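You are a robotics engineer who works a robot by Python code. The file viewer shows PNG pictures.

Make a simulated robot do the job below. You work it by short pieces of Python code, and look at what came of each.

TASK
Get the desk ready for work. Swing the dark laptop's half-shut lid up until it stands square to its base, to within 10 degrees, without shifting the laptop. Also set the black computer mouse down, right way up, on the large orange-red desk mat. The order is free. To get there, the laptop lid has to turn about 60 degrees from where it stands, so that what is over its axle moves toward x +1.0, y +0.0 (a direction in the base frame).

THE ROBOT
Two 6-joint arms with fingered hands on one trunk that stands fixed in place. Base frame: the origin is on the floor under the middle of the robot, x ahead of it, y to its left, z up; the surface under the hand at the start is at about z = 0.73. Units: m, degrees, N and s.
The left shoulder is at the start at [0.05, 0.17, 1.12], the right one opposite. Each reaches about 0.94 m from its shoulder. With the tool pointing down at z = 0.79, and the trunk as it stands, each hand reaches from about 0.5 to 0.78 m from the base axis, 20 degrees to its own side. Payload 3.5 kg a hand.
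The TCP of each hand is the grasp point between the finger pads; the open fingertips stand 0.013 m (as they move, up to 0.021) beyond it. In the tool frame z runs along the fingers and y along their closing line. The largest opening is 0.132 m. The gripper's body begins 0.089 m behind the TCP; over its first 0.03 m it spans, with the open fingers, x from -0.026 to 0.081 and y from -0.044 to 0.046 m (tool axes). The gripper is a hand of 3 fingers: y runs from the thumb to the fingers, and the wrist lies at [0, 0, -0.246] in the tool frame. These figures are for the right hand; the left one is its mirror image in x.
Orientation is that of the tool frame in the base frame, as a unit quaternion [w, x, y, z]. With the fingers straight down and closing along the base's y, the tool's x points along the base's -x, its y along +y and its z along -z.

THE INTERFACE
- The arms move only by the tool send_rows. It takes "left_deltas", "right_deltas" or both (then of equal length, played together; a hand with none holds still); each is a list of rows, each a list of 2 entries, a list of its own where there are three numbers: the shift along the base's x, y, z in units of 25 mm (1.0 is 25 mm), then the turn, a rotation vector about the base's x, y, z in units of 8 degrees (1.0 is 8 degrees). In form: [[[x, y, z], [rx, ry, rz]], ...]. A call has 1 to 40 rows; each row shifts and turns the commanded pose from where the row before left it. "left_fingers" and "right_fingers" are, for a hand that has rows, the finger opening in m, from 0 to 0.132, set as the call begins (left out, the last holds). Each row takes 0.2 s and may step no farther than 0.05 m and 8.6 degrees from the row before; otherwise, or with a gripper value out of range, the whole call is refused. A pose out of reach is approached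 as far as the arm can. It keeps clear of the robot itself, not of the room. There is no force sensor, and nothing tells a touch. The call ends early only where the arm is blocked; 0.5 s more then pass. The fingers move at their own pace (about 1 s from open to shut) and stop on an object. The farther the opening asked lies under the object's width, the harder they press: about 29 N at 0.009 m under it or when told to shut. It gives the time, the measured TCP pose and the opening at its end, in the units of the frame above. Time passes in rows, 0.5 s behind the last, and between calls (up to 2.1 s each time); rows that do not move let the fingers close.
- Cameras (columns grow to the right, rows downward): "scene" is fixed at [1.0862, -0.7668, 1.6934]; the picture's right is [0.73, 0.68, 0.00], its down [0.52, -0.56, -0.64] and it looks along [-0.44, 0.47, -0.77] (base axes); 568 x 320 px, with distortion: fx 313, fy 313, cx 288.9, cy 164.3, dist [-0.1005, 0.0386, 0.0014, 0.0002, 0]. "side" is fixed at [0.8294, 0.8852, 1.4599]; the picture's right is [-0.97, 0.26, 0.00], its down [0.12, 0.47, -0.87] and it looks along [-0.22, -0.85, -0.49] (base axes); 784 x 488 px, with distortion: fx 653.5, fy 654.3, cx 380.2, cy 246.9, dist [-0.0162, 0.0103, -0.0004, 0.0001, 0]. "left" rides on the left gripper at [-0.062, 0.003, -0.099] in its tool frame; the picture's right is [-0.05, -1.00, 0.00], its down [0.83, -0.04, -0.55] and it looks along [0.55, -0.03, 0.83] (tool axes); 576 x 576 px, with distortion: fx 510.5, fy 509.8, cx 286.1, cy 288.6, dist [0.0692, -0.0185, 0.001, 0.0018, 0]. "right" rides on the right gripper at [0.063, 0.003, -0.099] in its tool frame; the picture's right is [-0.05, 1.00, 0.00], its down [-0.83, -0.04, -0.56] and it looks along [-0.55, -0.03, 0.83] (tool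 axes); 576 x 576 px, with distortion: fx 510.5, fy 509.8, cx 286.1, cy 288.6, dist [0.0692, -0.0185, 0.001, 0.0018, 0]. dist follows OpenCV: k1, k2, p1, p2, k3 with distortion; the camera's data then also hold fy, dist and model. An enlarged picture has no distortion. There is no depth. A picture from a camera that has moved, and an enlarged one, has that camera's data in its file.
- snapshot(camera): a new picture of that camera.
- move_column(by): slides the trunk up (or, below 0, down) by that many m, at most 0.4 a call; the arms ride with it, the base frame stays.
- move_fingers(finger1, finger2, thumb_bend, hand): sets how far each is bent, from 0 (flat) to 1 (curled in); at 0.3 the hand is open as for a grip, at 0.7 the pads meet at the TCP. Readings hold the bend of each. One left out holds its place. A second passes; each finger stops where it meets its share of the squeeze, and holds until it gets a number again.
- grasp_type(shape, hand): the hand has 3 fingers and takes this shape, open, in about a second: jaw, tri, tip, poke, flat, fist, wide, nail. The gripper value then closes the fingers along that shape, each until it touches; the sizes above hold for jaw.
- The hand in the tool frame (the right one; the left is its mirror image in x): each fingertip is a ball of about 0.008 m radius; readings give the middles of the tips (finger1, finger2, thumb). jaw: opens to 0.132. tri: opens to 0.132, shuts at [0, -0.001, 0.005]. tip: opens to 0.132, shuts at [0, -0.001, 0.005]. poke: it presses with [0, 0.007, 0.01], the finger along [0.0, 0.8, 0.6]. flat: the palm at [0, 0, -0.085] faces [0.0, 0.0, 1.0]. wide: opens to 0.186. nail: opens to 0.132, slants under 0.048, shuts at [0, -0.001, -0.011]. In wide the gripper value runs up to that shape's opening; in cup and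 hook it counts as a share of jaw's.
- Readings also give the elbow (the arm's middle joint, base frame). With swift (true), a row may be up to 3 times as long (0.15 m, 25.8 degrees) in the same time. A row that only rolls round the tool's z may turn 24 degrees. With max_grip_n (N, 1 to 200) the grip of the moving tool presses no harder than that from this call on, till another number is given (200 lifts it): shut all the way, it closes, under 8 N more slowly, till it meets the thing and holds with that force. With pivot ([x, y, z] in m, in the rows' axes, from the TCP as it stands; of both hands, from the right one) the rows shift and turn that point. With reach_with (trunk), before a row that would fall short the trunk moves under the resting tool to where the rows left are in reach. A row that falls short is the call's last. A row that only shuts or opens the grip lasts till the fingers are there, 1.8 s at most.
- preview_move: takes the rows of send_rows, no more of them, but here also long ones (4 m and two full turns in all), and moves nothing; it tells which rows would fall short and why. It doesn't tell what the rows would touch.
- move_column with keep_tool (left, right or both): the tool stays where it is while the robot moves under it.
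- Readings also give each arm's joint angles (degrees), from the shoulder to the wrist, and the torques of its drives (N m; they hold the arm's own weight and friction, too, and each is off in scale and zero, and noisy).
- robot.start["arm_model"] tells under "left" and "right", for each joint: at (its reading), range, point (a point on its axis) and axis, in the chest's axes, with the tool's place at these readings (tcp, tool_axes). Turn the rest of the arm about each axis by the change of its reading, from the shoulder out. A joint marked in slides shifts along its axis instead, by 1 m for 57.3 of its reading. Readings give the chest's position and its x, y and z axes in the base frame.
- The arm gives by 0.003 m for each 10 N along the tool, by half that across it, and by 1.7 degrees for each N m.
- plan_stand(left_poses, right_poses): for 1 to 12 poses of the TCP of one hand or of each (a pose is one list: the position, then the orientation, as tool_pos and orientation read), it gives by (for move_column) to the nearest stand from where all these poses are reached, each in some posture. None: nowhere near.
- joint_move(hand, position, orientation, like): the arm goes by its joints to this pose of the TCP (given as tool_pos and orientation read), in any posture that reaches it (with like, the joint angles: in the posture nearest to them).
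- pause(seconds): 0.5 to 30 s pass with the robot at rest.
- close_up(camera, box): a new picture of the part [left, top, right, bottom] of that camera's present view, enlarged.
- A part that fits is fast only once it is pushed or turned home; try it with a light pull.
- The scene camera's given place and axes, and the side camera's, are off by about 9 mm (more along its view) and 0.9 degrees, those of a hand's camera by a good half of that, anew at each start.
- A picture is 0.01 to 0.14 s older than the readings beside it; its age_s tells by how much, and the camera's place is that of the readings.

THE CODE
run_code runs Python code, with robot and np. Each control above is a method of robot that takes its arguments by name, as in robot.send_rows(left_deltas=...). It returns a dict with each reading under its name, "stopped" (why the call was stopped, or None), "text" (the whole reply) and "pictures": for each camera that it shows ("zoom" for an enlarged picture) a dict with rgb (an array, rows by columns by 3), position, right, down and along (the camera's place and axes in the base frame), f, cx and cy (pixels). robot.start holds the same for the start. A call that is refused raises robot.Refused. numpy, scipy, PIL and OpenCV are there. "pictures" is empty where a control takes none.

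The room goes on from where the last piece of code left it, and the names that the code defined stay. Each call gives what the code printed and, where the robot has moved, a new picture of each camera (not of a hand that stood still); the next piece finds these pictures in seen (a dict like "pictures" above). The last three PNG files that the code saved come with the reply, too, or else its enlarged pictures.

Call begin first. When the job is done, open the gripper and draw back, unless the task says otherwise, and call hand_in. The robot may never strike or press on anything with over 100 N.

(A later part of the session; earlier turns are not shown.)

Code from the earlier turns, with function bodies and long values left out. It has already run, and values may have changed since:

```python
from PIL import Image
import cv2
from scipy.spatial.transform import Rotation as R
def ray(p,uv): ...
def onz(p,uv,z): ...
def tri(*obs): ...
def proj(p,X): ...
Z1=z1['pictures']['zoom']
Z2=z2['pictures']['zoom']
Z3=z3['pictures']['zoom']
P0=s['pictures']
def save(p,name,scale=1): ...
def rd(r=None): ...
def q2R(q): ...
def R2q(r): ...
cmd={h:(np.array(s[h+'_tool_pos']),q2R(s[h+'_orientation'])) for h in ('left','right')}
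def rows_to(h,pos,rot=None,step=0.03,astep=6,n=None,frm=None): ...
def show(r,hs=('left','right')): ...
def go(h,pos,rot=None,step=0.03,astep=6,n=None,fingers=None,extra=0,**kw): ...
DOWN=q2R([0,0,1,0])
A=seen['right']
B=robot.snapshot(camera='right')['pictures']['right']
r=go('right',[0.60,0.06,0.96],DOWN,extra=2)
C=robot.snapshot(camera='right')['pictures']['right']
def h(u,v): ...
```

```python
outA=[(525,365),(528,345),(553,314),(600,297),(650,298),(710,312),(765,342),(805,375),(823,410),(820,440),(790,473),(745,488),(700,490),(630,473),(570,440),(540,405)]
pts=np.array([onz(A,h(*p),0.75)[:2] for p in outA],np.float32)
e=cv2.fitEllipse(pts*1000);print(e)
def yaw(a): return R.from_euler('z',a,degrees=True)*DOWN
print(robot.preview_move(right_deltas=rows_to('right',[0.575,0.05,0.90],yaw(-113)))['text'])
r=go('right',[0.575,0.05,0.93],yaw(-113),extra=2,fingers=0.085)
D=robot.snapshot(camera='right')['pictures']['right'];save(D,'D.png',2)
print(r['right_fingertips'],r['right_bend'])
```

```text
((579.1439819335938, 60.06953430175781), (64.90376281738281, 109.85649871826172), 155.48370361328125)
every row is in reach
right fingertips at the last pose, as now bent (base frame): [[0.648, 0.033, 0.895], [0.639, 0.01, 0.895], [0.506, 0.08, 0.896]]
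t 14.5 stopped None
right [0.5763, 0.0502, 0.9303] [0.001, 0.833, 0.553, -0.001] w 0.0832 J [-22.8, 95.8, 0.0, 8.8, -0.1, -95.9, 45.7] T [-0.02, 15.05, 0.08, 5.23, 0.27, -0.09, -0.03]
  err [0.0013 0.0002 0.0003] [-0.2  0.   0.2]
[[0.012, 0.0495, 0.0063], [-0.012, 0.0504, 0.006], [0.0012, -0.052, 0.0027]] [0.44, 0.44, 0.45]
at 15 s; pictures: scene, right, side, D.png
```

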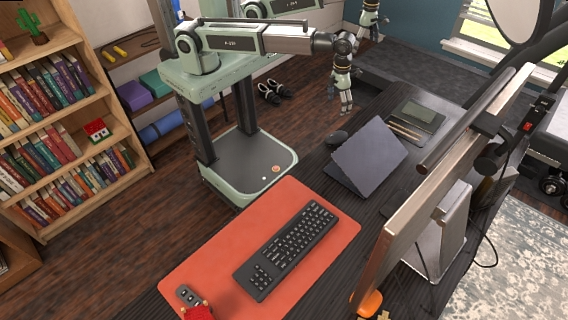

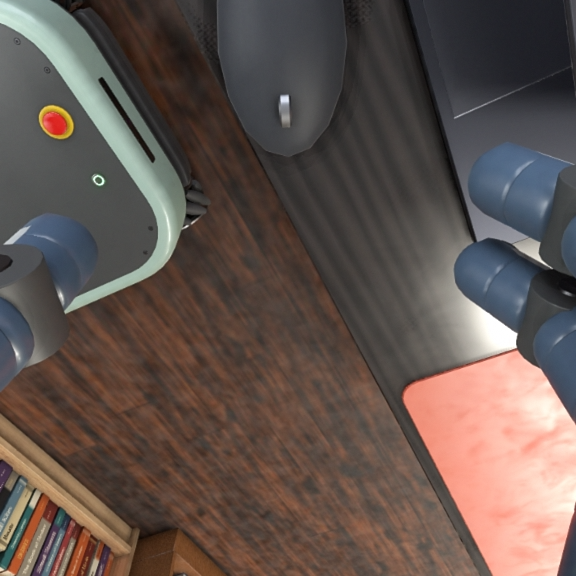

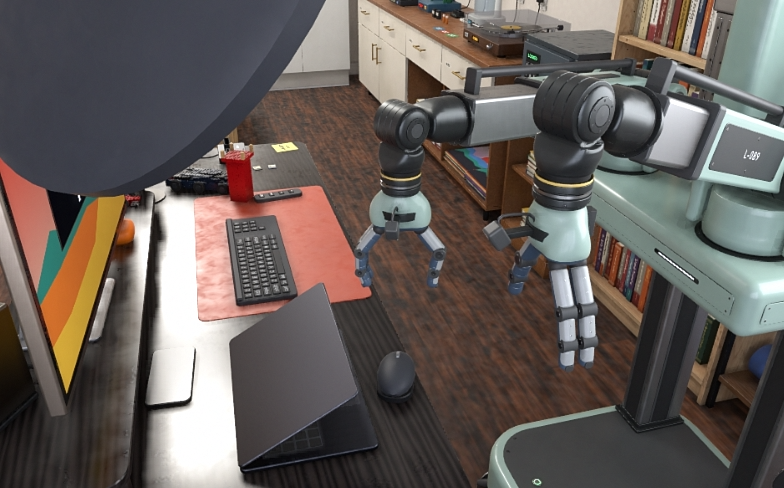

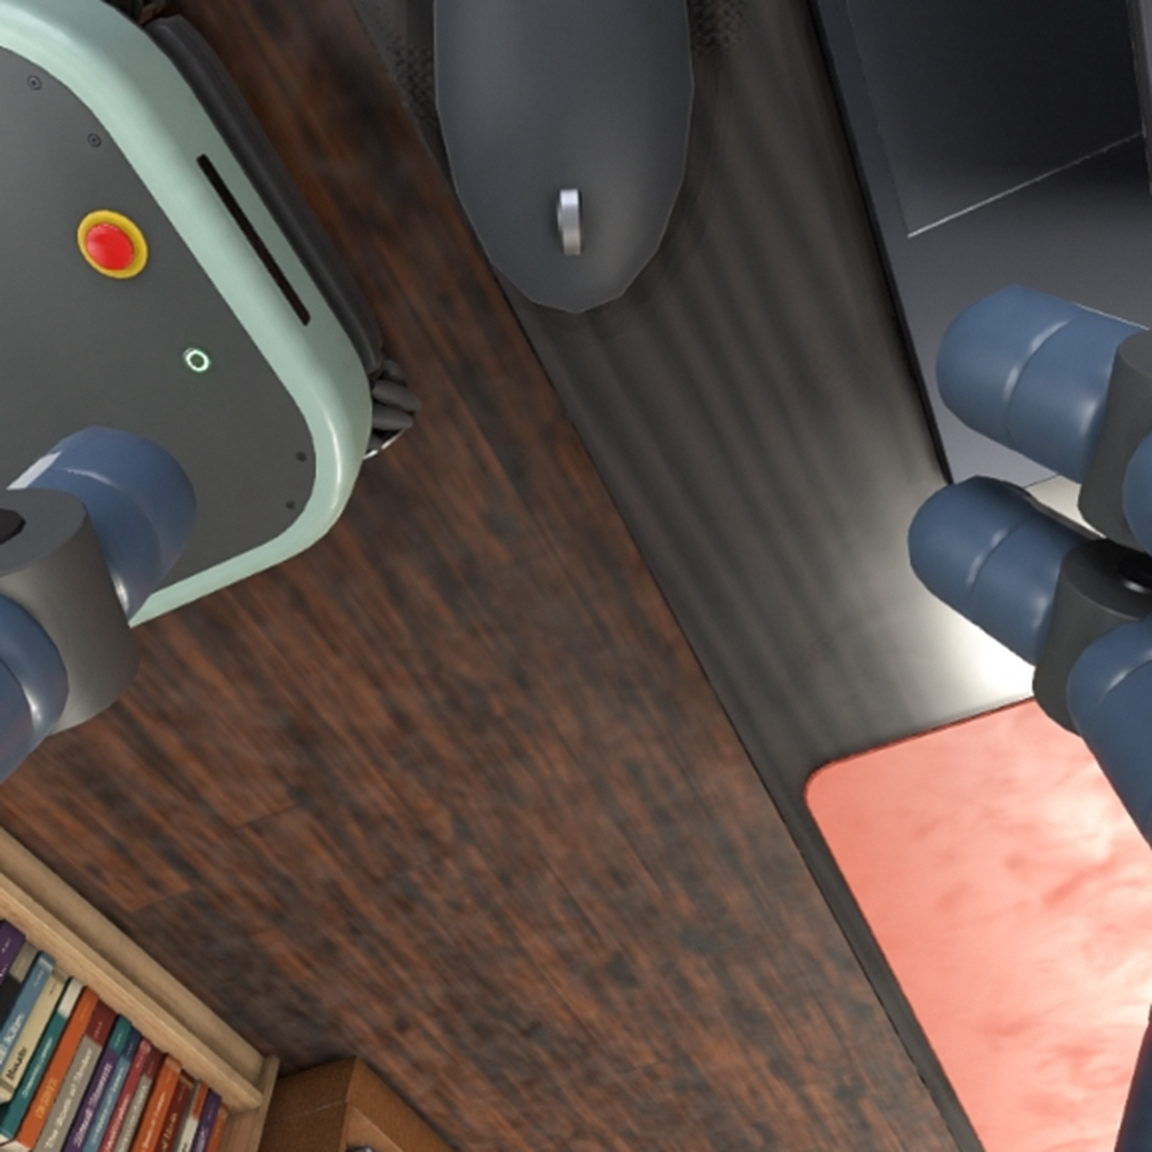

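```python
def tips(r,hd):
    return np.array(r[hd+'_tool_pos'])+q2R(r[hd+'_orientation']).apply(np.array(r[hd+'_fingertips']))
T=tips(r,'right');print(T.round(4)); print(proj(D,T)*2+0.5)
print('side',proj(seen['side'],T),proj(seen['side'],tips(r,'left')))
print('wheel',tri((A,h(610,398)),(C,h(479,27)),(D,h(570,221))))
print('pad FL',tri((A,h(481,556)),(B,h(888,531)),(C,h(349,307)),(D,h(909,236))))
for uv in [(436,95),(693,85),(578,313),(455,190),(686,170)]:
    print(uv,onz(D,h(*uv),0.75).round(4))
print('laptop edge',onz(D,h(810,0),0.735),onz(D,h(945,470),0.735))
print('desk edge',onz(D,h(355,0),0.727),onz(D,h(800,830),0.727))
zz=robot.close_up(camera='side',box=[330,170,610,400])
Z=zz['pictures']['zoom'];print(proj(Z,T),proj(Z,tips(r,'left')))
```

```text
[[0.6266 0.042  0.924 ]
 [0.6181 0.0196 0.9244]
 [0.5288 0.0715 0.9276]]
[[1024.77335577  401.4926601 ]
 [ 994.81062623  583.29892827]
 [ 132.09230131  543.75470024]]
side [[367.73475978 277.74194802]
 [369.53217346 269.62713256]
 [433.45710343 276.96283386]] [[569.76122263 359.03106406]
 [590.48321086 355.17254866]
 [519.00001357 282.82887617]]
wheel (array([0.5708, 0.0387, 0.7594]), [0.0028, 0.0029, 0.0039])
pad FL (array([ 0.6515, -0.0151,  0.729 ]), [0.0029, 0.0012, 0.0028, 0.0037])
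(436, 95) [0.553  0.0819 0.75  ]
(693, 85) [0.611  0.0561 0.75  ]
(578, 313) [0.5609 0.0171 0.75  ]
(455, 190) [0.5462 0.0605 0.75  ]
(686, 170) [0.6021 0.0387 0.75  ]
laptop edge [0.64419796 0.05800434 0.735     ] [ 0.64179708 -0.08624778  0.735     ]
desk edge [0.541349   0.10747193 0.727     ] [ 0.54392703 -0.23448028  0.727     ]
[[174.46388032 228.32977652]
 [178.27655841 211.13926913]
 [313.8530577  226.68788204]] [[603.5855222  400.98175132]
 [647.70698227 392.85720184]
 [495.45344243 239.18144604]]
at 15 s; pictures: 021_zoom.png
```

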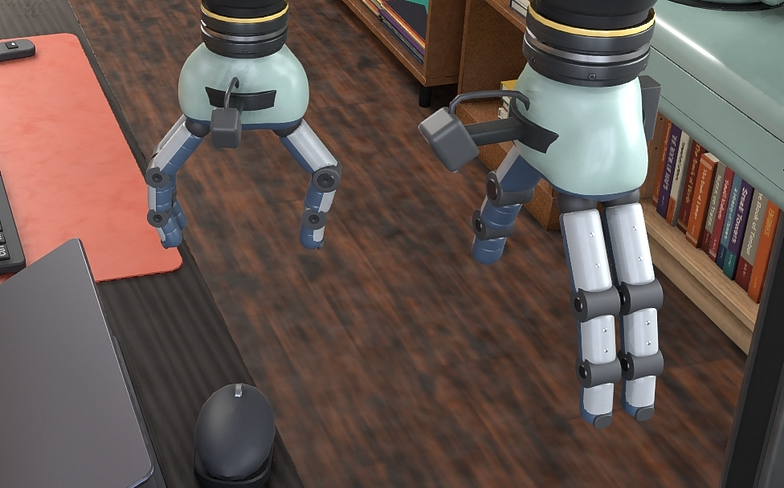

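```python
from scipy.optimize import least_squares
def corr(p,x):
    # x: translation in camera axes, rotation in camera axes
    M=np.stack([p['right'],p['down'],p['along']],1)
    M2=M@R.from_rotvec(x[3:]).as_matrix()
    q=dict(p);q['position']=np.array(p['position'])+M@x[:3];q['right'],q['down'],q['along']=M2.T
    return q
TL=tips(r,'left');TR=T.copy()
obs={
'padFL':[('r',A,h(481,556)),('r',B,h(888,531)),('r',C,h(349,307)),('r',D,h(909,236))],
'padFR':[('r',A,h(783,547)),('r',C,h(722,294))],
'padBL':[('r',A,h(494,689)),('r',B,h(866,686)),('r',C,h(381,496))],
'padBR':[('r',A,h(772,682)),('r',C,h(713,485))],
'kbdFL':[('r',A,h(326,705)),('r',B,h(666,703)),('r',C,h(176,517))],
'baseF-':[('r',A,h(249,551)),('r',B,h(618,526)),('r',C,h(60,300)),('c',Z2,(144,212))],
'baseF+':[('r',A,h(1021,524)),('r',C,h(1016,263)),('s',Z1,(493,397))],
'lid-':[('r',A,h(182,801)),('r',B,h(634,816)),('s',Z1,(375,49)),('c',Z2,(164,174))],
'lid+':[('r',A,h(1130,777)),('s',Z1,(451,285)),('c',Z2,(287,70))],
'wheel':[('r',A,h(610,398)),('r',C,h(479,27)),('r',D,h(570,221)),('s',Z1,(537,201)),('c',Z2,(166,123))],
'mk2':[('r',A,h(256,758)),('r',B,h(567,762))],
'mk3':[('r',A,h(224,652)),('r',B,h(555,643))],
'matB':[('r',A,h(158,955)),('r',B,h(419,981)),('r',C,h(14,848)),('s',Z1,(113,128)),('c',Z3,(482,130)),('r',P0['right'],(381,284))],
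'matF':[('r',B,h(272,285)),('r',D,h(809,780)),('s',Z1,(479,77)),('c',Z3,(341,29))],
'back-':[('r',A,h(325,903)),('r',B,h(625,923)),('r',C,h(195,773)),('s',Z1,(178,174)),('c',Z2,(256,284))],
'back+':[('r',A,h(955,889)),('r',C,h(922,759)),('s',Z1,(198,439)),('c',Z2,(367,168))],
}
known=[('r',D,h(1003,362),TR[0],4),('r',D,h(968,548),TR[1],4),('r',D,h(124,500),TR[2],4),
('s',Z,(171,236),TR[0],2),('s',Z,(313,238),TR[2],2),('s',Z,(597,414),TL[0],3),('s',Z,(640,406),TL[1],3),('s',Z,(487,250),TL[2],3)]
names=list(obs)
X0=np.array([tri(*[(p,uv) for c,p,uv in obs[n]])[0] for n in names])
ci={'r':0,'s':1,'c':2}
def res(x):
    cs=x[:18].reshape(3,6);X=x[18:].reshape(-1,3);o=[]
    for n,Xi in zip(names,X):
        for c,p,uv in obs[n]: o+=list((proj(corr(p,cs[ci[c]]),Xi)[0]-uv)/1.2)
    for c,p,uv,Xi,sg in known: o+=list((proj(corr(p,cs[ci[c]]),Xi)[0]-uv)/sg)
    o+=list(cs[0]/([0.004]*3+[0.007]*3))+list(cs[1]/([0.008]*3+[0.012]*3))+list(cs[2]/([0.008]*3+[0.012]*3))
    return np.array(o)
sol=least_squares(res,np.r_[np.zeros(18),X0.ravel()],loss='soft_l1')
CS=sol.x[:18].reshape(3,6);print(CS.round(4),np.sqrt(np.mean(sol.fun**2)))
PT=dict(zip(names,sol.x[18:].reshape(-1,3)))
for n in names: print(n,PT[n].round(4))
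cr=lambda p:corr(p,CS[0]); cside=lambda p:corr(p,CS[1]); csc=lambda p:corr(p,CS[2])
for uv in [(436,95),(693,85),(578,313)]:
    print(uv,onz(cr(D),h(*uv),0.748).round(4))
pts=np.array([onz(cr(A),h(*p),0.748)[:2] for p in outA],np.float32)
print(cv2.fitEllipse(pts*1000))
print('laptop edge',onz(cr(D),h(810,0),0.73),onz(cr(D),h(945,470),0.73))
print('desk edge',onz(cr(D),h(355,0),0.727),onz(cr(D),h(800,830),0.727))
```

```text
[[ 0.0016  0.0053  0.001   0.0032  0.0033  0.0013]
 [ 0.002  -0.0029 -0.0034  0.0056  0.0006  0.0007]
 [-0.0007  0.0006  0.0107  0.0053 -0.0057  0.0022]] 0.726992404010142
padFL [ 0.6518 -0.0134  0.7373]
padFR [0.6515 0.1061 0.7436]
padBL [ 0.7208 -0.0139  0.7379]
padBR [0.7194 0.1053 0.7437]
kbdFL [ 0.7268 -0.0899  0.7361]
baseF- [ 0.6463 -0.1058  0.7347]
baseF+ [0.65   0.1984 0.7367]
lid- [ 0.6739 -0.1065  0.8433]
lid+ [0.679  0.1977 0.8445]
wheel [0.5724 0.0399 0.7719]
mk2 [ 0.7619 -0.1305  0.7301]
mk3 [ 0.7017 -0.1319  0.7274]
matB [ 0.8993 -0.2105  0.7316]
matF [ 0.5576 -0.2104  0.7298]
back- [ 0.8464 -0.1096  0.7447]
back+ [0.8513 0.1947 0.7475]
(436, 95) [0.5529 0.0767 0.748 ]
(693, 85) [0.6117 0.0506 0.748 ]
(578, 313) [0.5609 0.0111 0.748 ]
((584.8300170898438, 63.09609603881836), (65.52930450439453, 111.150634765625), 155.49398803710938)
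laptop edge [0.64590618 0.05208346 0.73      ] [ 0.64352803 -0.09556689  0.73      ]
desk edge [0.54164935 0.10266763 0.727     ] [ 0.54458666 -0.24081859  0.727     ]
at 15 s; pictures: none, as the robot has not moved
```

```python
r=go('right',[0.580,0.063,0.90],yaw(-114.5),extra=1,fingers=0.081)
r=go('right',[0.580,0.063,0.80],step=0.015,extra=2)
E=robot.snapshot(camera='right')['pictures']['right']
print(tips(r,'right').round(4))
im=E['rgb'].copy()
T=tips(r,'right');T2=T.copy();T2[:,2]=0.744
for p in proj(cr(E),np.vstack([T2,[[*r['right_tool_pos'][:2],0.748]]])): cv2.circle(im,tuple(int(round(a)) for a in p),4,(255,255,0),-1)
Image.fromarray(im).resize((1000,1000)).save('E.png')
save(robot.close_up(camera='side',box=[300,250,500,430])['pictures']['zoom'],'sz.png')
```

```text
t 15.6 stopped None
right [0.5813, 0.0643, 0.9009] [0.001, 0.841, 0.542, -0.003] w 0.0804 J [-23.8, 92.8, 0.0, 9.3, -0.2, -93.0, 48.3] T [-0.29, 14.52, 0.52, 3.17, 0.28, 0.04, -0.05]
  err [0.0013 0.0013 0.0009] [-0.3  0.2  0.1]
t 17.4 stopped None
right [0.5813, 0.0632, 0.7998] [0.001, 0.841, 0.542, -0.003] w 0.0811 J [-23.8, 82.9, 0.0, 9.5, -0.2, -83.1, 48.3] T [-0.2, 14.63, 0.01, -1.5, 0.28, 0.01, -0.14]
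  err [ 0.0013  0.0002 -0.0002] [-0.3  0.2  0.1]
[[0.6305 0.054  0.7948]
 [0.6204 0.0313 0.7948]
 [0.5361 0.0836 0.7962]]
at 17 s; pictures: scene, right, side, E.png, sz.png
```

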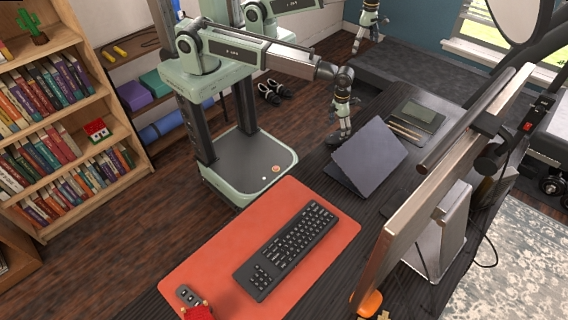

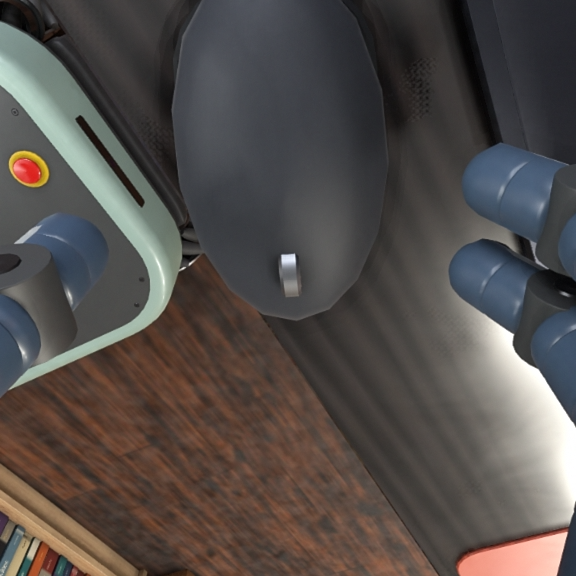

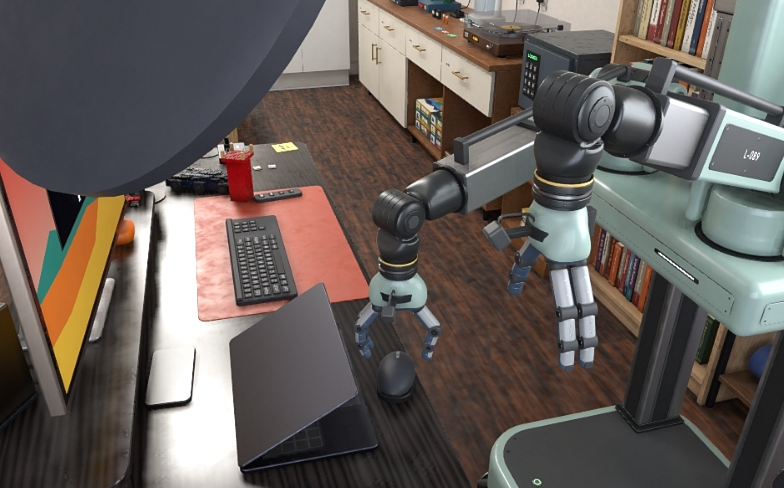

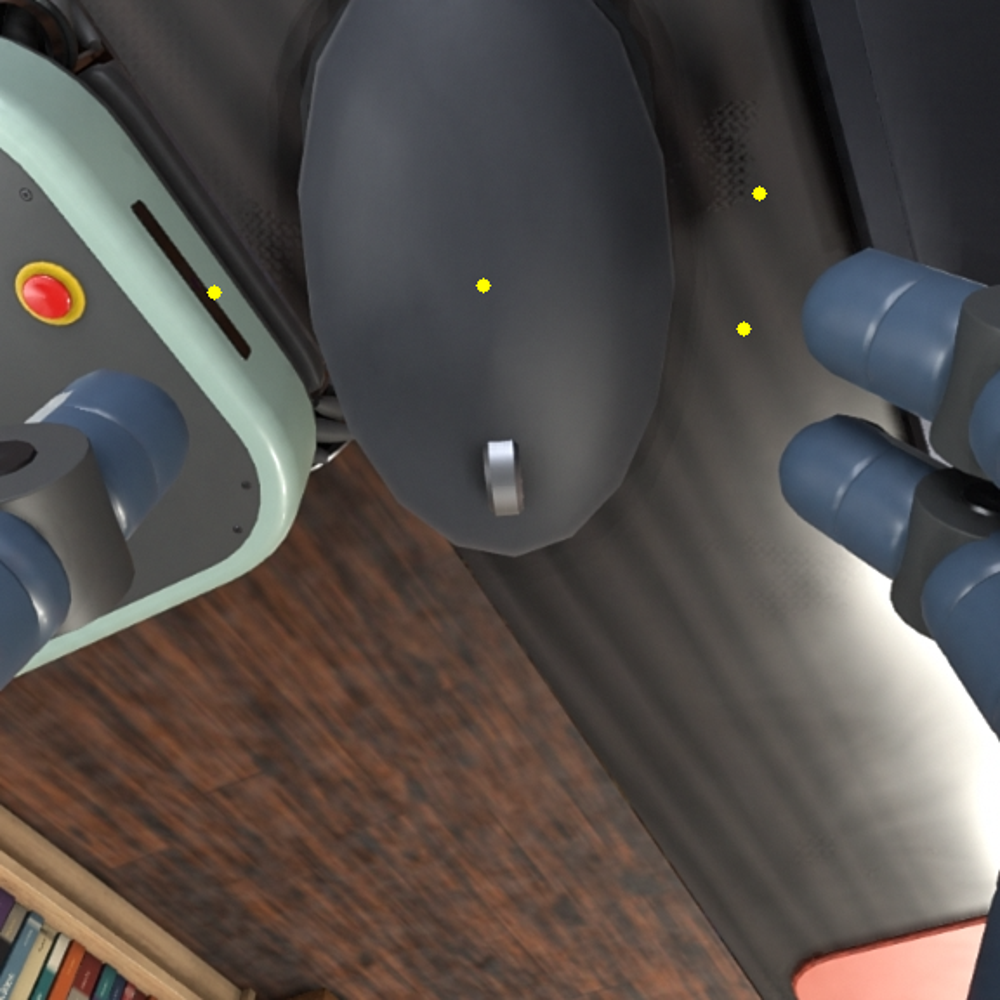

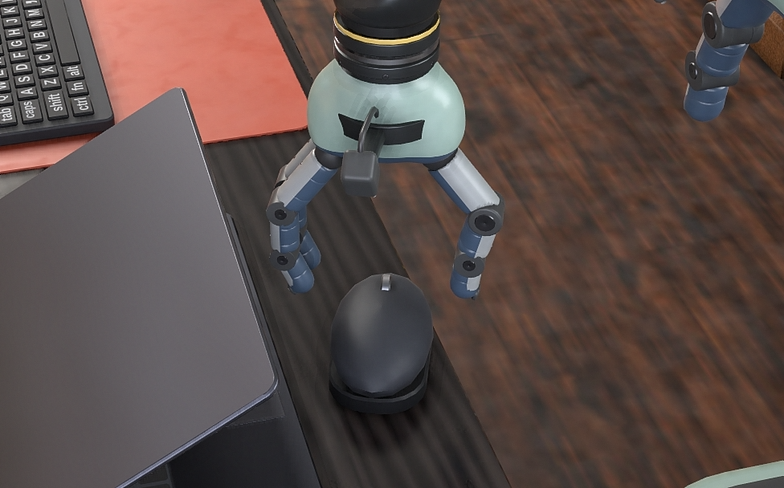

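```python
k=576/1000
for uv in [(515,555),(300,190),(674,280),(662,160),(315,335)]:
    print(uv,onz(cr(E),(uv[0]*k,uv[1]*k),0.748).round(4))
r=go('right',[0.5815,0.066,0.748],step=0.008,extra=2)
print(tips(r,'right').round(4))
save(robot.close_up(camera='side',box=[320,290,480,430])['pictures']['zoom'],'sz.png')
```

```text
(515, 555) [0.559  0.0059 0.748 ]
(300, 190) [0.5618 0.0919 0.748 ]
(674, 280) [0.6121 0.0481 0.748 ]
(662, 160) [0.6176 0.0682 0.748 ]
(315, 335) [0.5492 0.0691 0.748 ]
t 19.3 stopped None
right [0.5815, 0.066, 0.7489] [0.001, 0.841, 0.542, -0.003] w 0.0811 J [-24.0, 78.0, 0.0, 10.0, -0.2, -78.3, 48.6] T [-0.25, 14.52, 0.25, -3.6, 0.21, 0.03, -0.1]
  err [0.     0.     0.0009] [-0.3  0.2  0.1]
[[0.6307 0.0568 0.7439]
 [0.6206 0.0341 0.7439]
 [0.5363 0.0864 0.7453]]
at 19 s; pictures: scene, right, side, sz.png
```

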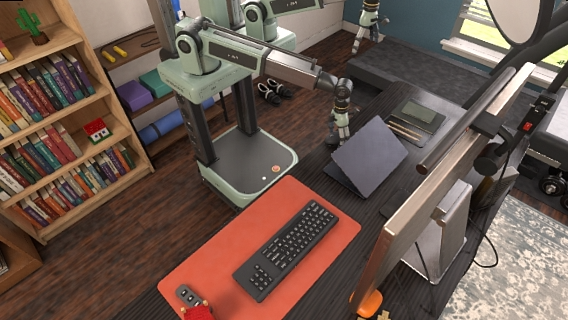

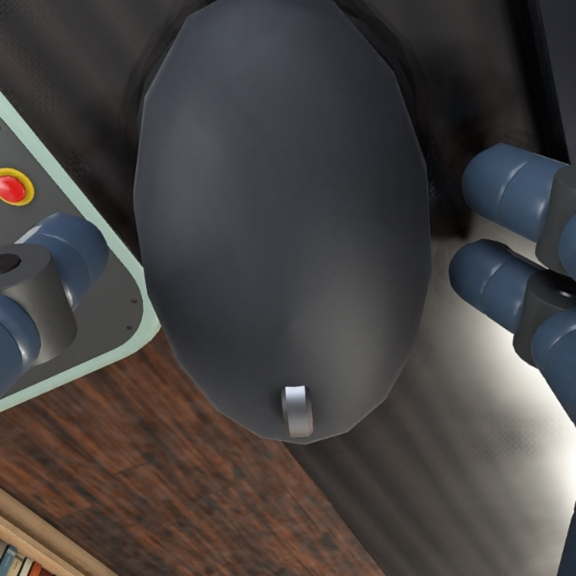

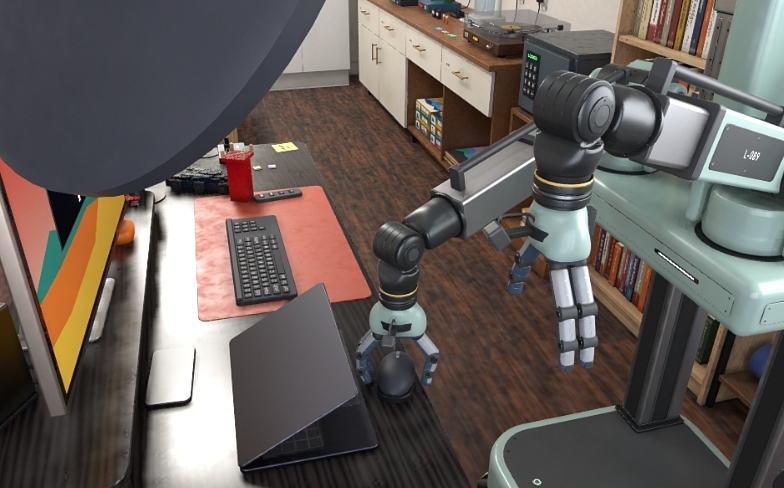

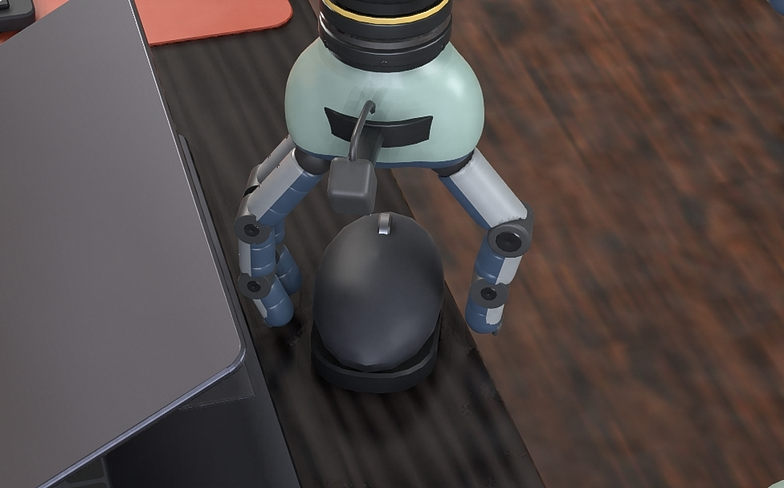

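```python
r=go('right',[0.5815,0.063,0.7455],n=2,extra=1)
r=go('right',cmd['right'][0],n=1,extra=3,fingers=0.0,max_grip_n=12)
print(r['right_fingertips'],r['right_bend'])
G0=robot.snapshot(camera='right')['pictures']['right'];save(G0,'G0.png')
zgrasp=r['right_tool_pos'][2]
r=go('right',[0.5815,0.063,0.77],step=0.006,extra=2)
print(r['right_fingertips'],r['right_bend'])
save(robot.close_up(camera='side',box=[320,290,480,430])['pictures']['zoom'],'sz.png')
```

```text
t 20.1 stopped None
right [0.5827, 0.0645, 0.7479] [0.001, 0.841, 0.542, -0.003] w 0.0811 J [-23.8, 77.8, 0.0, 10.0, -0.2, -78.0, 48.3] T [0.08, 14.91, 0.3, -3.45, 0.28, 0.15, -0.08]
  err [0.0012 0.0015 0.0024] [-0.3  0.2  0.1]
t 22.2 stopped None
right [0.5827, 0.0645, 0.7476] [0.001, 0.841, 0.542, -0.003] w 0.0553 J [-23.8, 77.8, 0.0, 10.0, -0.2, -77.9, 48.3] T [-0.38, 15.3, 0.25, -3.44, 0.24, -0.01, -0.01]
  err [0.0012 0.0015 0.0021] [-0.3  0.2  0.1]
[[0.0123, 0.0347, 0.0053], [-0.012, 0.035, 0.0047], [-0.0001, -0.0372, 0.0036]] [0.54, 0.53, 0.53]
t 23.7 stopped None
right [0.5826, 0.0645, 0.7716] [0.001, 0.841, 0.542, -0.003] w 0.0553 J [-23.7, 80.1, 0.0, 9.8, -0.2, -80.2, 48.3] T [0.14, 16.05, 0.18, -2.14, 0.22, -0.13, -0.11]
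  err [0.0011 0.0015 0.0016] [-0.3  0.2  0.1]
[[0.0123, 0.0347, 0.0053], [-0.012, 0.035, 0.0047], [-0.0001, -0.0372, 0.0036]] [0.54, 0.53, 0.53]
at 24 s; pictures: scene, right, side, G0.png, sz.png
```

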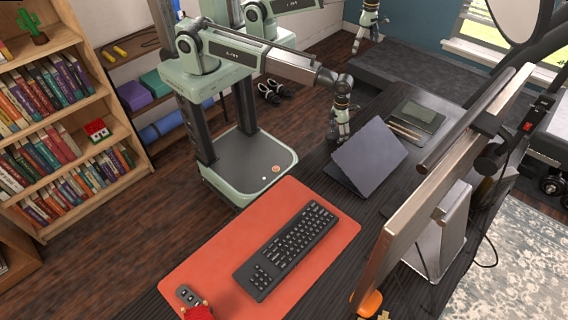

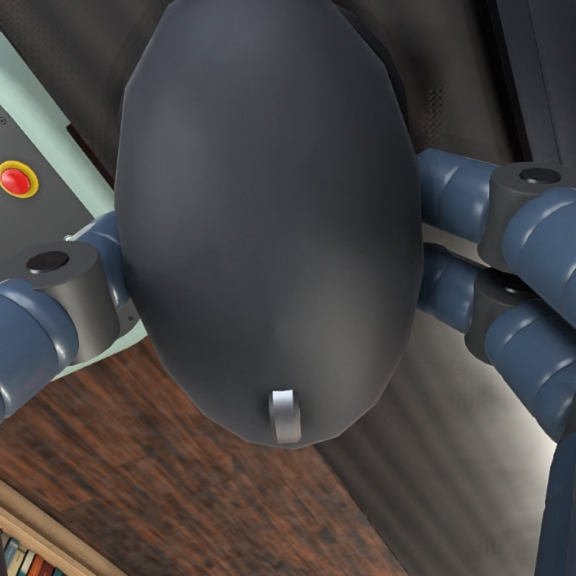

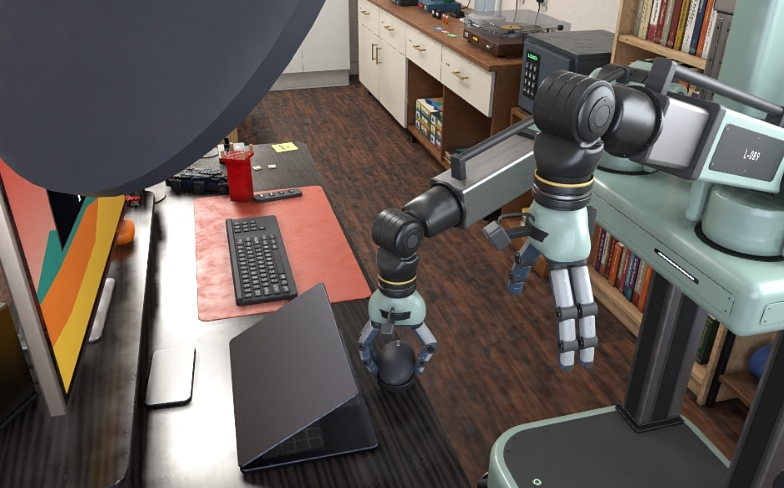

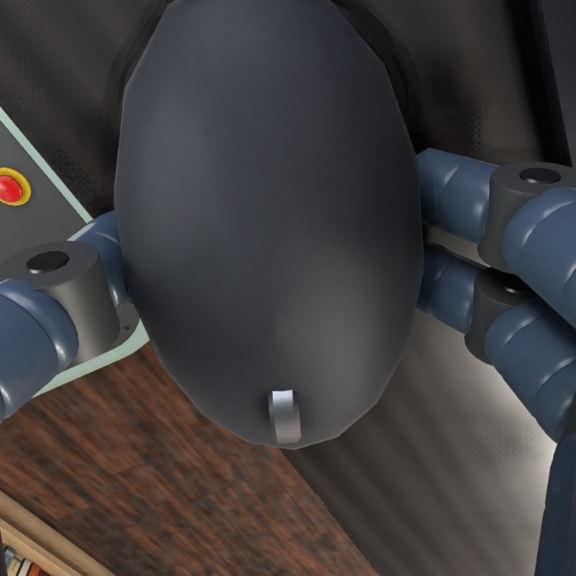

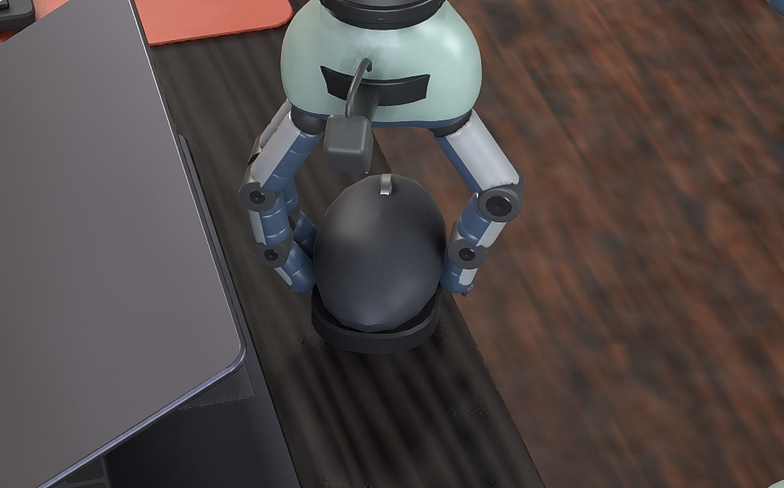

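```python
print('kbd front',onz(cr(B),h(250,672),0.733),onz(cr(B),h(5,680),0.733),'mat front',onz(cr(B),h(200,272),0.73),onz(cr(B),h(5,282),0.73))
r=go('right',[0.5815,0.063,0.81],step=0.012)
r=go('right',[0.59,-0.30,0.81],step=0.022)
r=go('right',[0.63,-0.44,0.80],yaw(0),step=0.02,astep=5,extra=2)
```

```text
kbd front [ 0.70402536 -0.24909297  0.733     ] [ 0.70219772 -0.34136295  0.733     ] mat front [ 0.55238045 -0.23026314  0.73      ] [ 0.55307191 -0.28887763  0.73      ]
t 25.0 stopped None
right [0.5825, 0.0641, 0.8108] [0.001, 0.841, 0.542, -0.003] w 0.0553 J [-23.7, 84.0, 0.0, 9.5, -0.2, -84.2, 48.2] T [1.04, 15.87, 0.15, -0.73, 0.29, -0.09, -0.18]
  err [0.001  0.0011 0.0008] [-0.3  0.2  0.1]
t 29.4 stopped None
right [0.5893, -0.3025, 0.8099] [0.001, 0.841, 0.542, -0.003] w 0.0549 J [13.7, 83.6, 0.0, 8.0, -0.3, -83.6, 10.9] T [-0.11, 15.27, 0.99, -1.22, 0.3, -0.04, -0.06]
  err [-0.0007 -0.0025 -0.0001] [-0.3  0.2  0.1]
t 34.5 stopped None
right [0.6297, -0.4419, 0.8001] [-0.002, 0.0, 1.0, 0.001] w 0.0549 J [25.2, 83.6, 0.0, 12.9, 0.0, -83.8, -115.1] T [-0.04, 17.57, 0.39, -0.65, 0.19, -0.08, -0.07]
  err [-0.0003 -0.0019  0.0001] [0.1 0.2 0. ]
at 35 s; pictures: scene, right, side
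```

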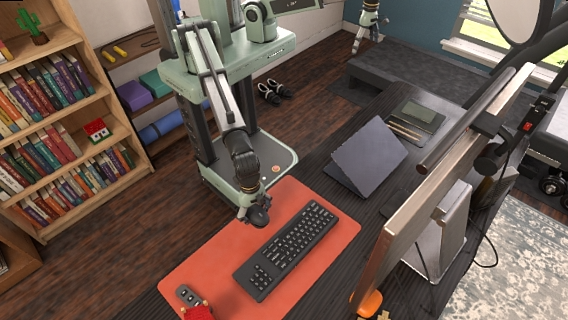

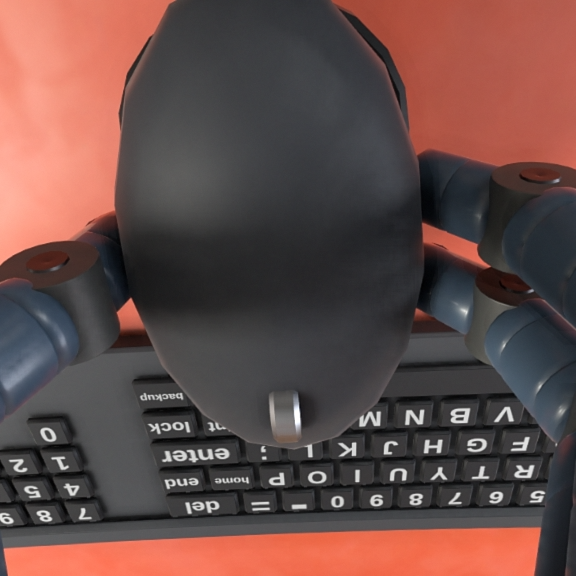

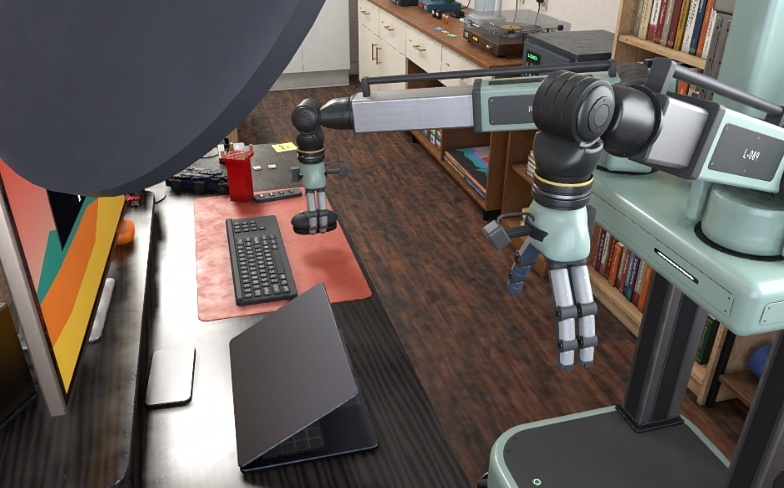

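```python
r=go('right',[0.625,-0.44,0.762],step=0.01,extra=1)
for z in (0.755,0.752,0.7495):
    r=go('right',[0.625,-0.44,z],n=2,extra=1)
save(robot.close_up(camera='side',box=[270,190,390,290])['pictures']['zoom'],'sz.png')
save(robot.close_up(camera='scene',box=[215,180,315,260])['pictures']['zoom'],'cz.png')
```

```text
t 35.8 stopped None
right [0.6239, -0.4412, 0.7635] [-0.001, 0.001, 1.0, 0.001] w 0.0549 J [25.3, 80.3, 0.0, 12.9, 0.0, -80.4, -115.2] T [0.16, 16.72, 0.61, -2.75, 0.24, 0.01, -0.08]
  err [-0.0011 -0.0012  0.0015] [ 0.1  0.1 -0.1]
t 36.6 stopped None
right [0.6253, -0.4417, 0.7552] [-0.002, 0.001, 1.0, 0.001] w 0.0549 J [25.3, 79.6, 0.0, 13.0, 0.0, -79.8, -115.3] T [0.18, 16.23, 0.59, -2.55, 0.18, 0.01, -0.14]
  err [ 0.0003 -0.0017  0.0002] [ 0.1  0.2 -0.1]
t 37.4 stopped None
right [0.6249, -0.4435, 0.7519] [-0.001, 0.001, 1.0, 0.001] w 0.0549 J [25.4, 79.3, 0.0, 13.0, 0.0, -79.5, -115.3] T [-0.11, 16.72, 0.59, -3.14, 0.24, 0.03, 0.0]
  err [-0.0001 -0.0035 -0.0001] [ 0.1  0.1 -0.1]
t 38.0 stopped None
right [0.6233, -0.4422, 0.7511] [-0.001, 0.001, 1.0, 0.001] w 0.0549 J [25.4, 79.2, 0.0, 13.0, 0.0, -79.3, -115.3] T [0.07, 16.52, 0.69, -3.14, 0.25, 0.0, -0.16]
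  err [-0.0017 -0.0022  0.0016] [ 0.1  0.1 -0.1]
at 38 s; pictures: scene, right, side, sz.png, cz.png
```

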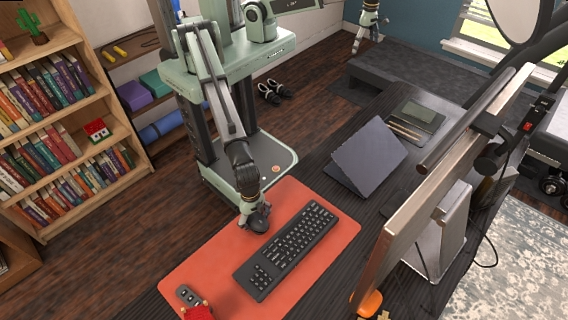

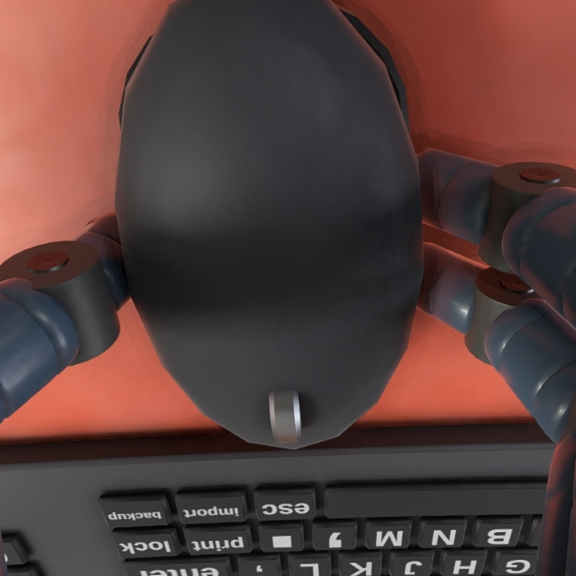

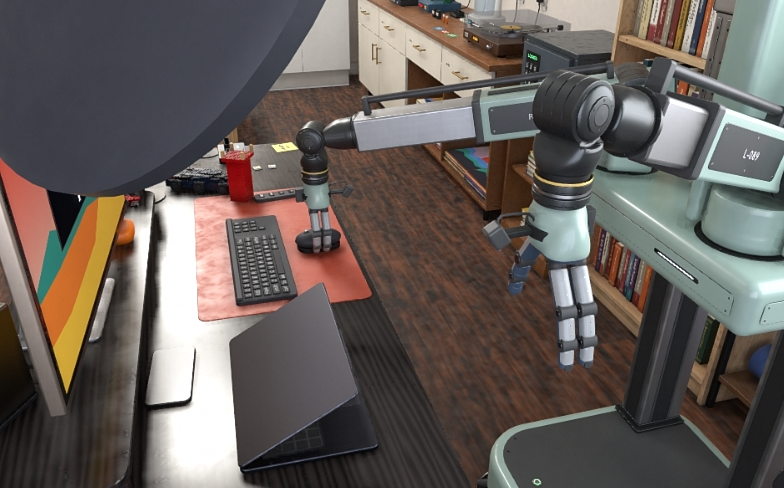

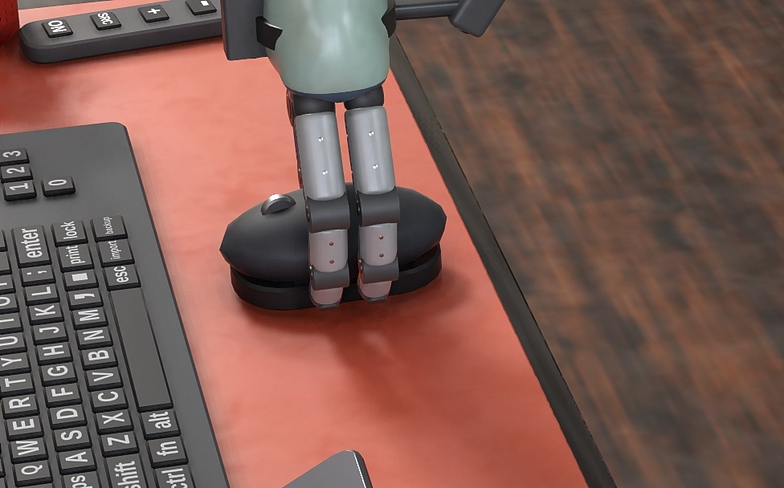

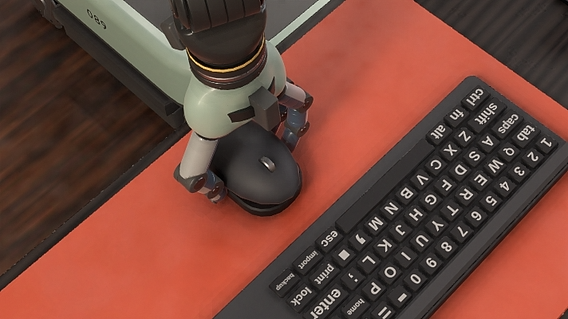

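```python
r=go('right',[0.626,-0.44,0.7472],n=2,extra=2)
r=go('right',cmd['right'][0],n=1,extra=3,fingers=0.095)
save(robot.snapshot(camera='right')['pictures']['right'],'rel.png')
r=go('right',[0.626,-0.44,0.86],step=0.015,extra=1)
save(robot.close_up(camera='side',box=[270,190,390,290])['pictures']['zoom'],'sz.png')
```

```text
t 38.9 stopped None
right [0.6249, -0.4413, 0.7488] [-0.001, 0.001, 1.0, 0.001] w 0.0549 J [25.3, 79.0, 0.0, 13.1, 0.0, -79.1, -115.3] T [-0.18, 16.11, 0.29, -2.44, 0.37, -0.1, -0.11]
  err [-0.0011 -0.0013  0.0016] [ 0.1  0.1 -0.1]
t 40.9 stopped None
right [0.6246, -0.4424, 0.7468] [-0.001, 0.001, 1.0, 0.001] w 0.0943 J [25.3, 78.9, 0.0, 13.1, 0.0, -79.0, -115.2] T [-0.25, 16.59, 0.65, -3.11, 0.25, -0.05, -0.04]
  err [-0.0014 -0.0024 -0.0004] [ 0.1  0.1 -0.1]
t 43.0 stopped None
right [0.6257, -0.4405, 0.8617] [-0.001, 0.001, 1.0, 0.001] w 0.0943 J [25.2, 89.0, 0.0, 12.4, 0.0, -89.1, -115.1] T [-0.34, 16.41, 0.63, 1.61, 0.26, -0.14, -0.07]
  err [-0.0003 -0.0005  0.0017] [ 0.1  0.1 -0.1]
at 43 s; pictures: scene, right, side, rel.png, sz.png
```

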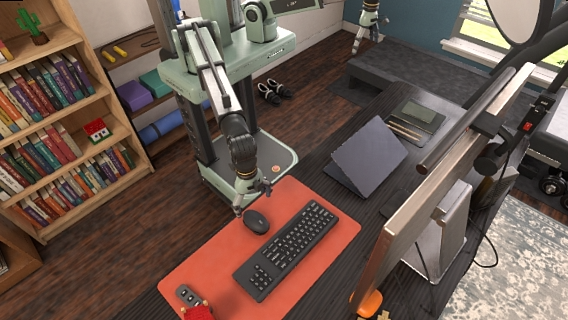

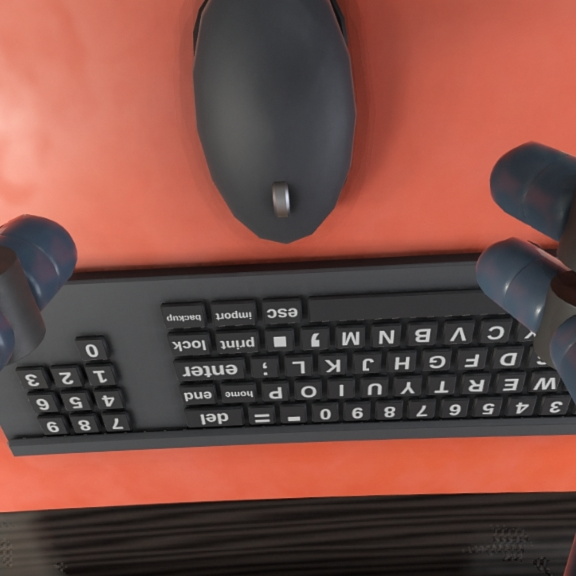

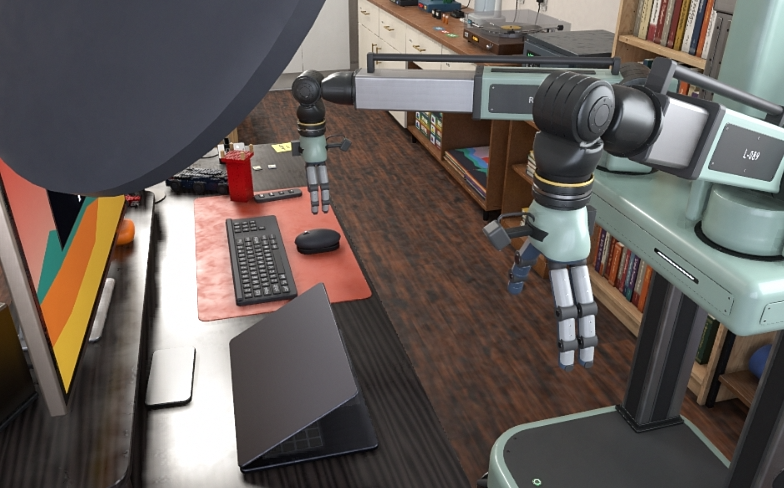

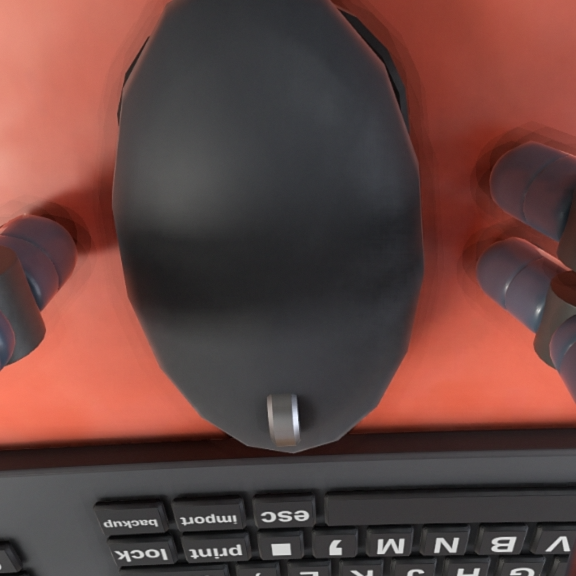

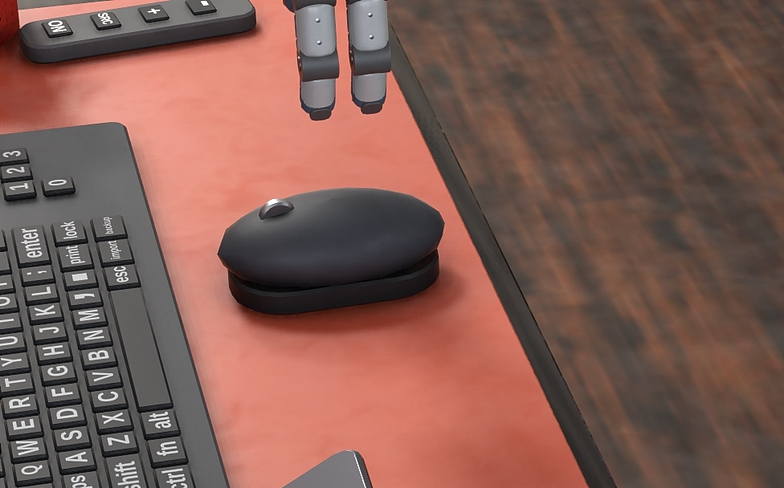

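```python
def pitch(a,base=DOWN): return R.from_euler('y',-a,degrees=True)*base
RH=pitch(42); print(RH.as_matrix().round(3))
print(robot.preview_move(right_deltas=rows_to('right',[0.59,-0.078,0.85],RH))['text'])
r=go('right',[0.58,-0.25,0.87],RH,step=0.025,astep=5,fingers=0.0,max_grip_n=10)
r=go('right',[0.60,-0.078,0.84],RH,step=0.02,extra=2)
print(r['right_fingertips'],tips(r,'right').round(4))
F=robot.snapshot(camera='right')['pictures']['right'];save(F,'F.png',2)
```

```text
[[-0.743  0.     0.669]
 [ 0.     1.     0.   ]
 [-0.669  0.    -0.743]]
right hand would fall short: row 10, 11, 12, 13 (row 10: joint 3 at its end (1 is at the shoulder); short by 0.005 m and 1.0 degrees; the last pose is in reach with the trunk moved by 0.1 m; with reach_with the robot looks for a place from which the rows are in reach)
right fingertips at the last pose, as now bent (base frame): [[0.583, -0.025, 0.839], [0.601, -0.024, 0.855], [0.592, -0.137, 0.848]]
t 45.2 stopped None
right [0.5883, -0.2921, 0.8689] [0.284, -0.001, 0.959, 0.001] w 0.0595 J [16.8, 84.1, 0.0, 0.2, 11.6, -52.9, -111.4] T [-0.03, 10.94, 0.71, -1.04, 0.55, 0.36, -0.15]
  err [ 0.0083 -0.0421 -0.0011] [0.1 9.  0.1]
t 46.3 stopped None
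right [0.591, -0.2729, 0.8647] [0.283, 0.0, 0.959, 0.0] w 0.0439 J [14.4, 83.4, 0.0, 0.2, 10.0, -51.8, -108.5] T [-0.18, 11.49, 0.0, -0.84, 0.42, 0.37, -0.2]
  err [-0.009  -0.1949  0.0247] [0.  9.1 0. ]
[[0.0115, 0.0108, 0.0054], [-0.012, 0.0109, 0.0051], [-0.0003, -0.0551, 0.0045]] [[ 0.5843 -0.2621  0.8539]
 [ 0.6038 -0.262   0.8669]
 [ 0.5937 -0.328   0.8611]]
at 46 s; pictures: scene, right, side, F.png
```

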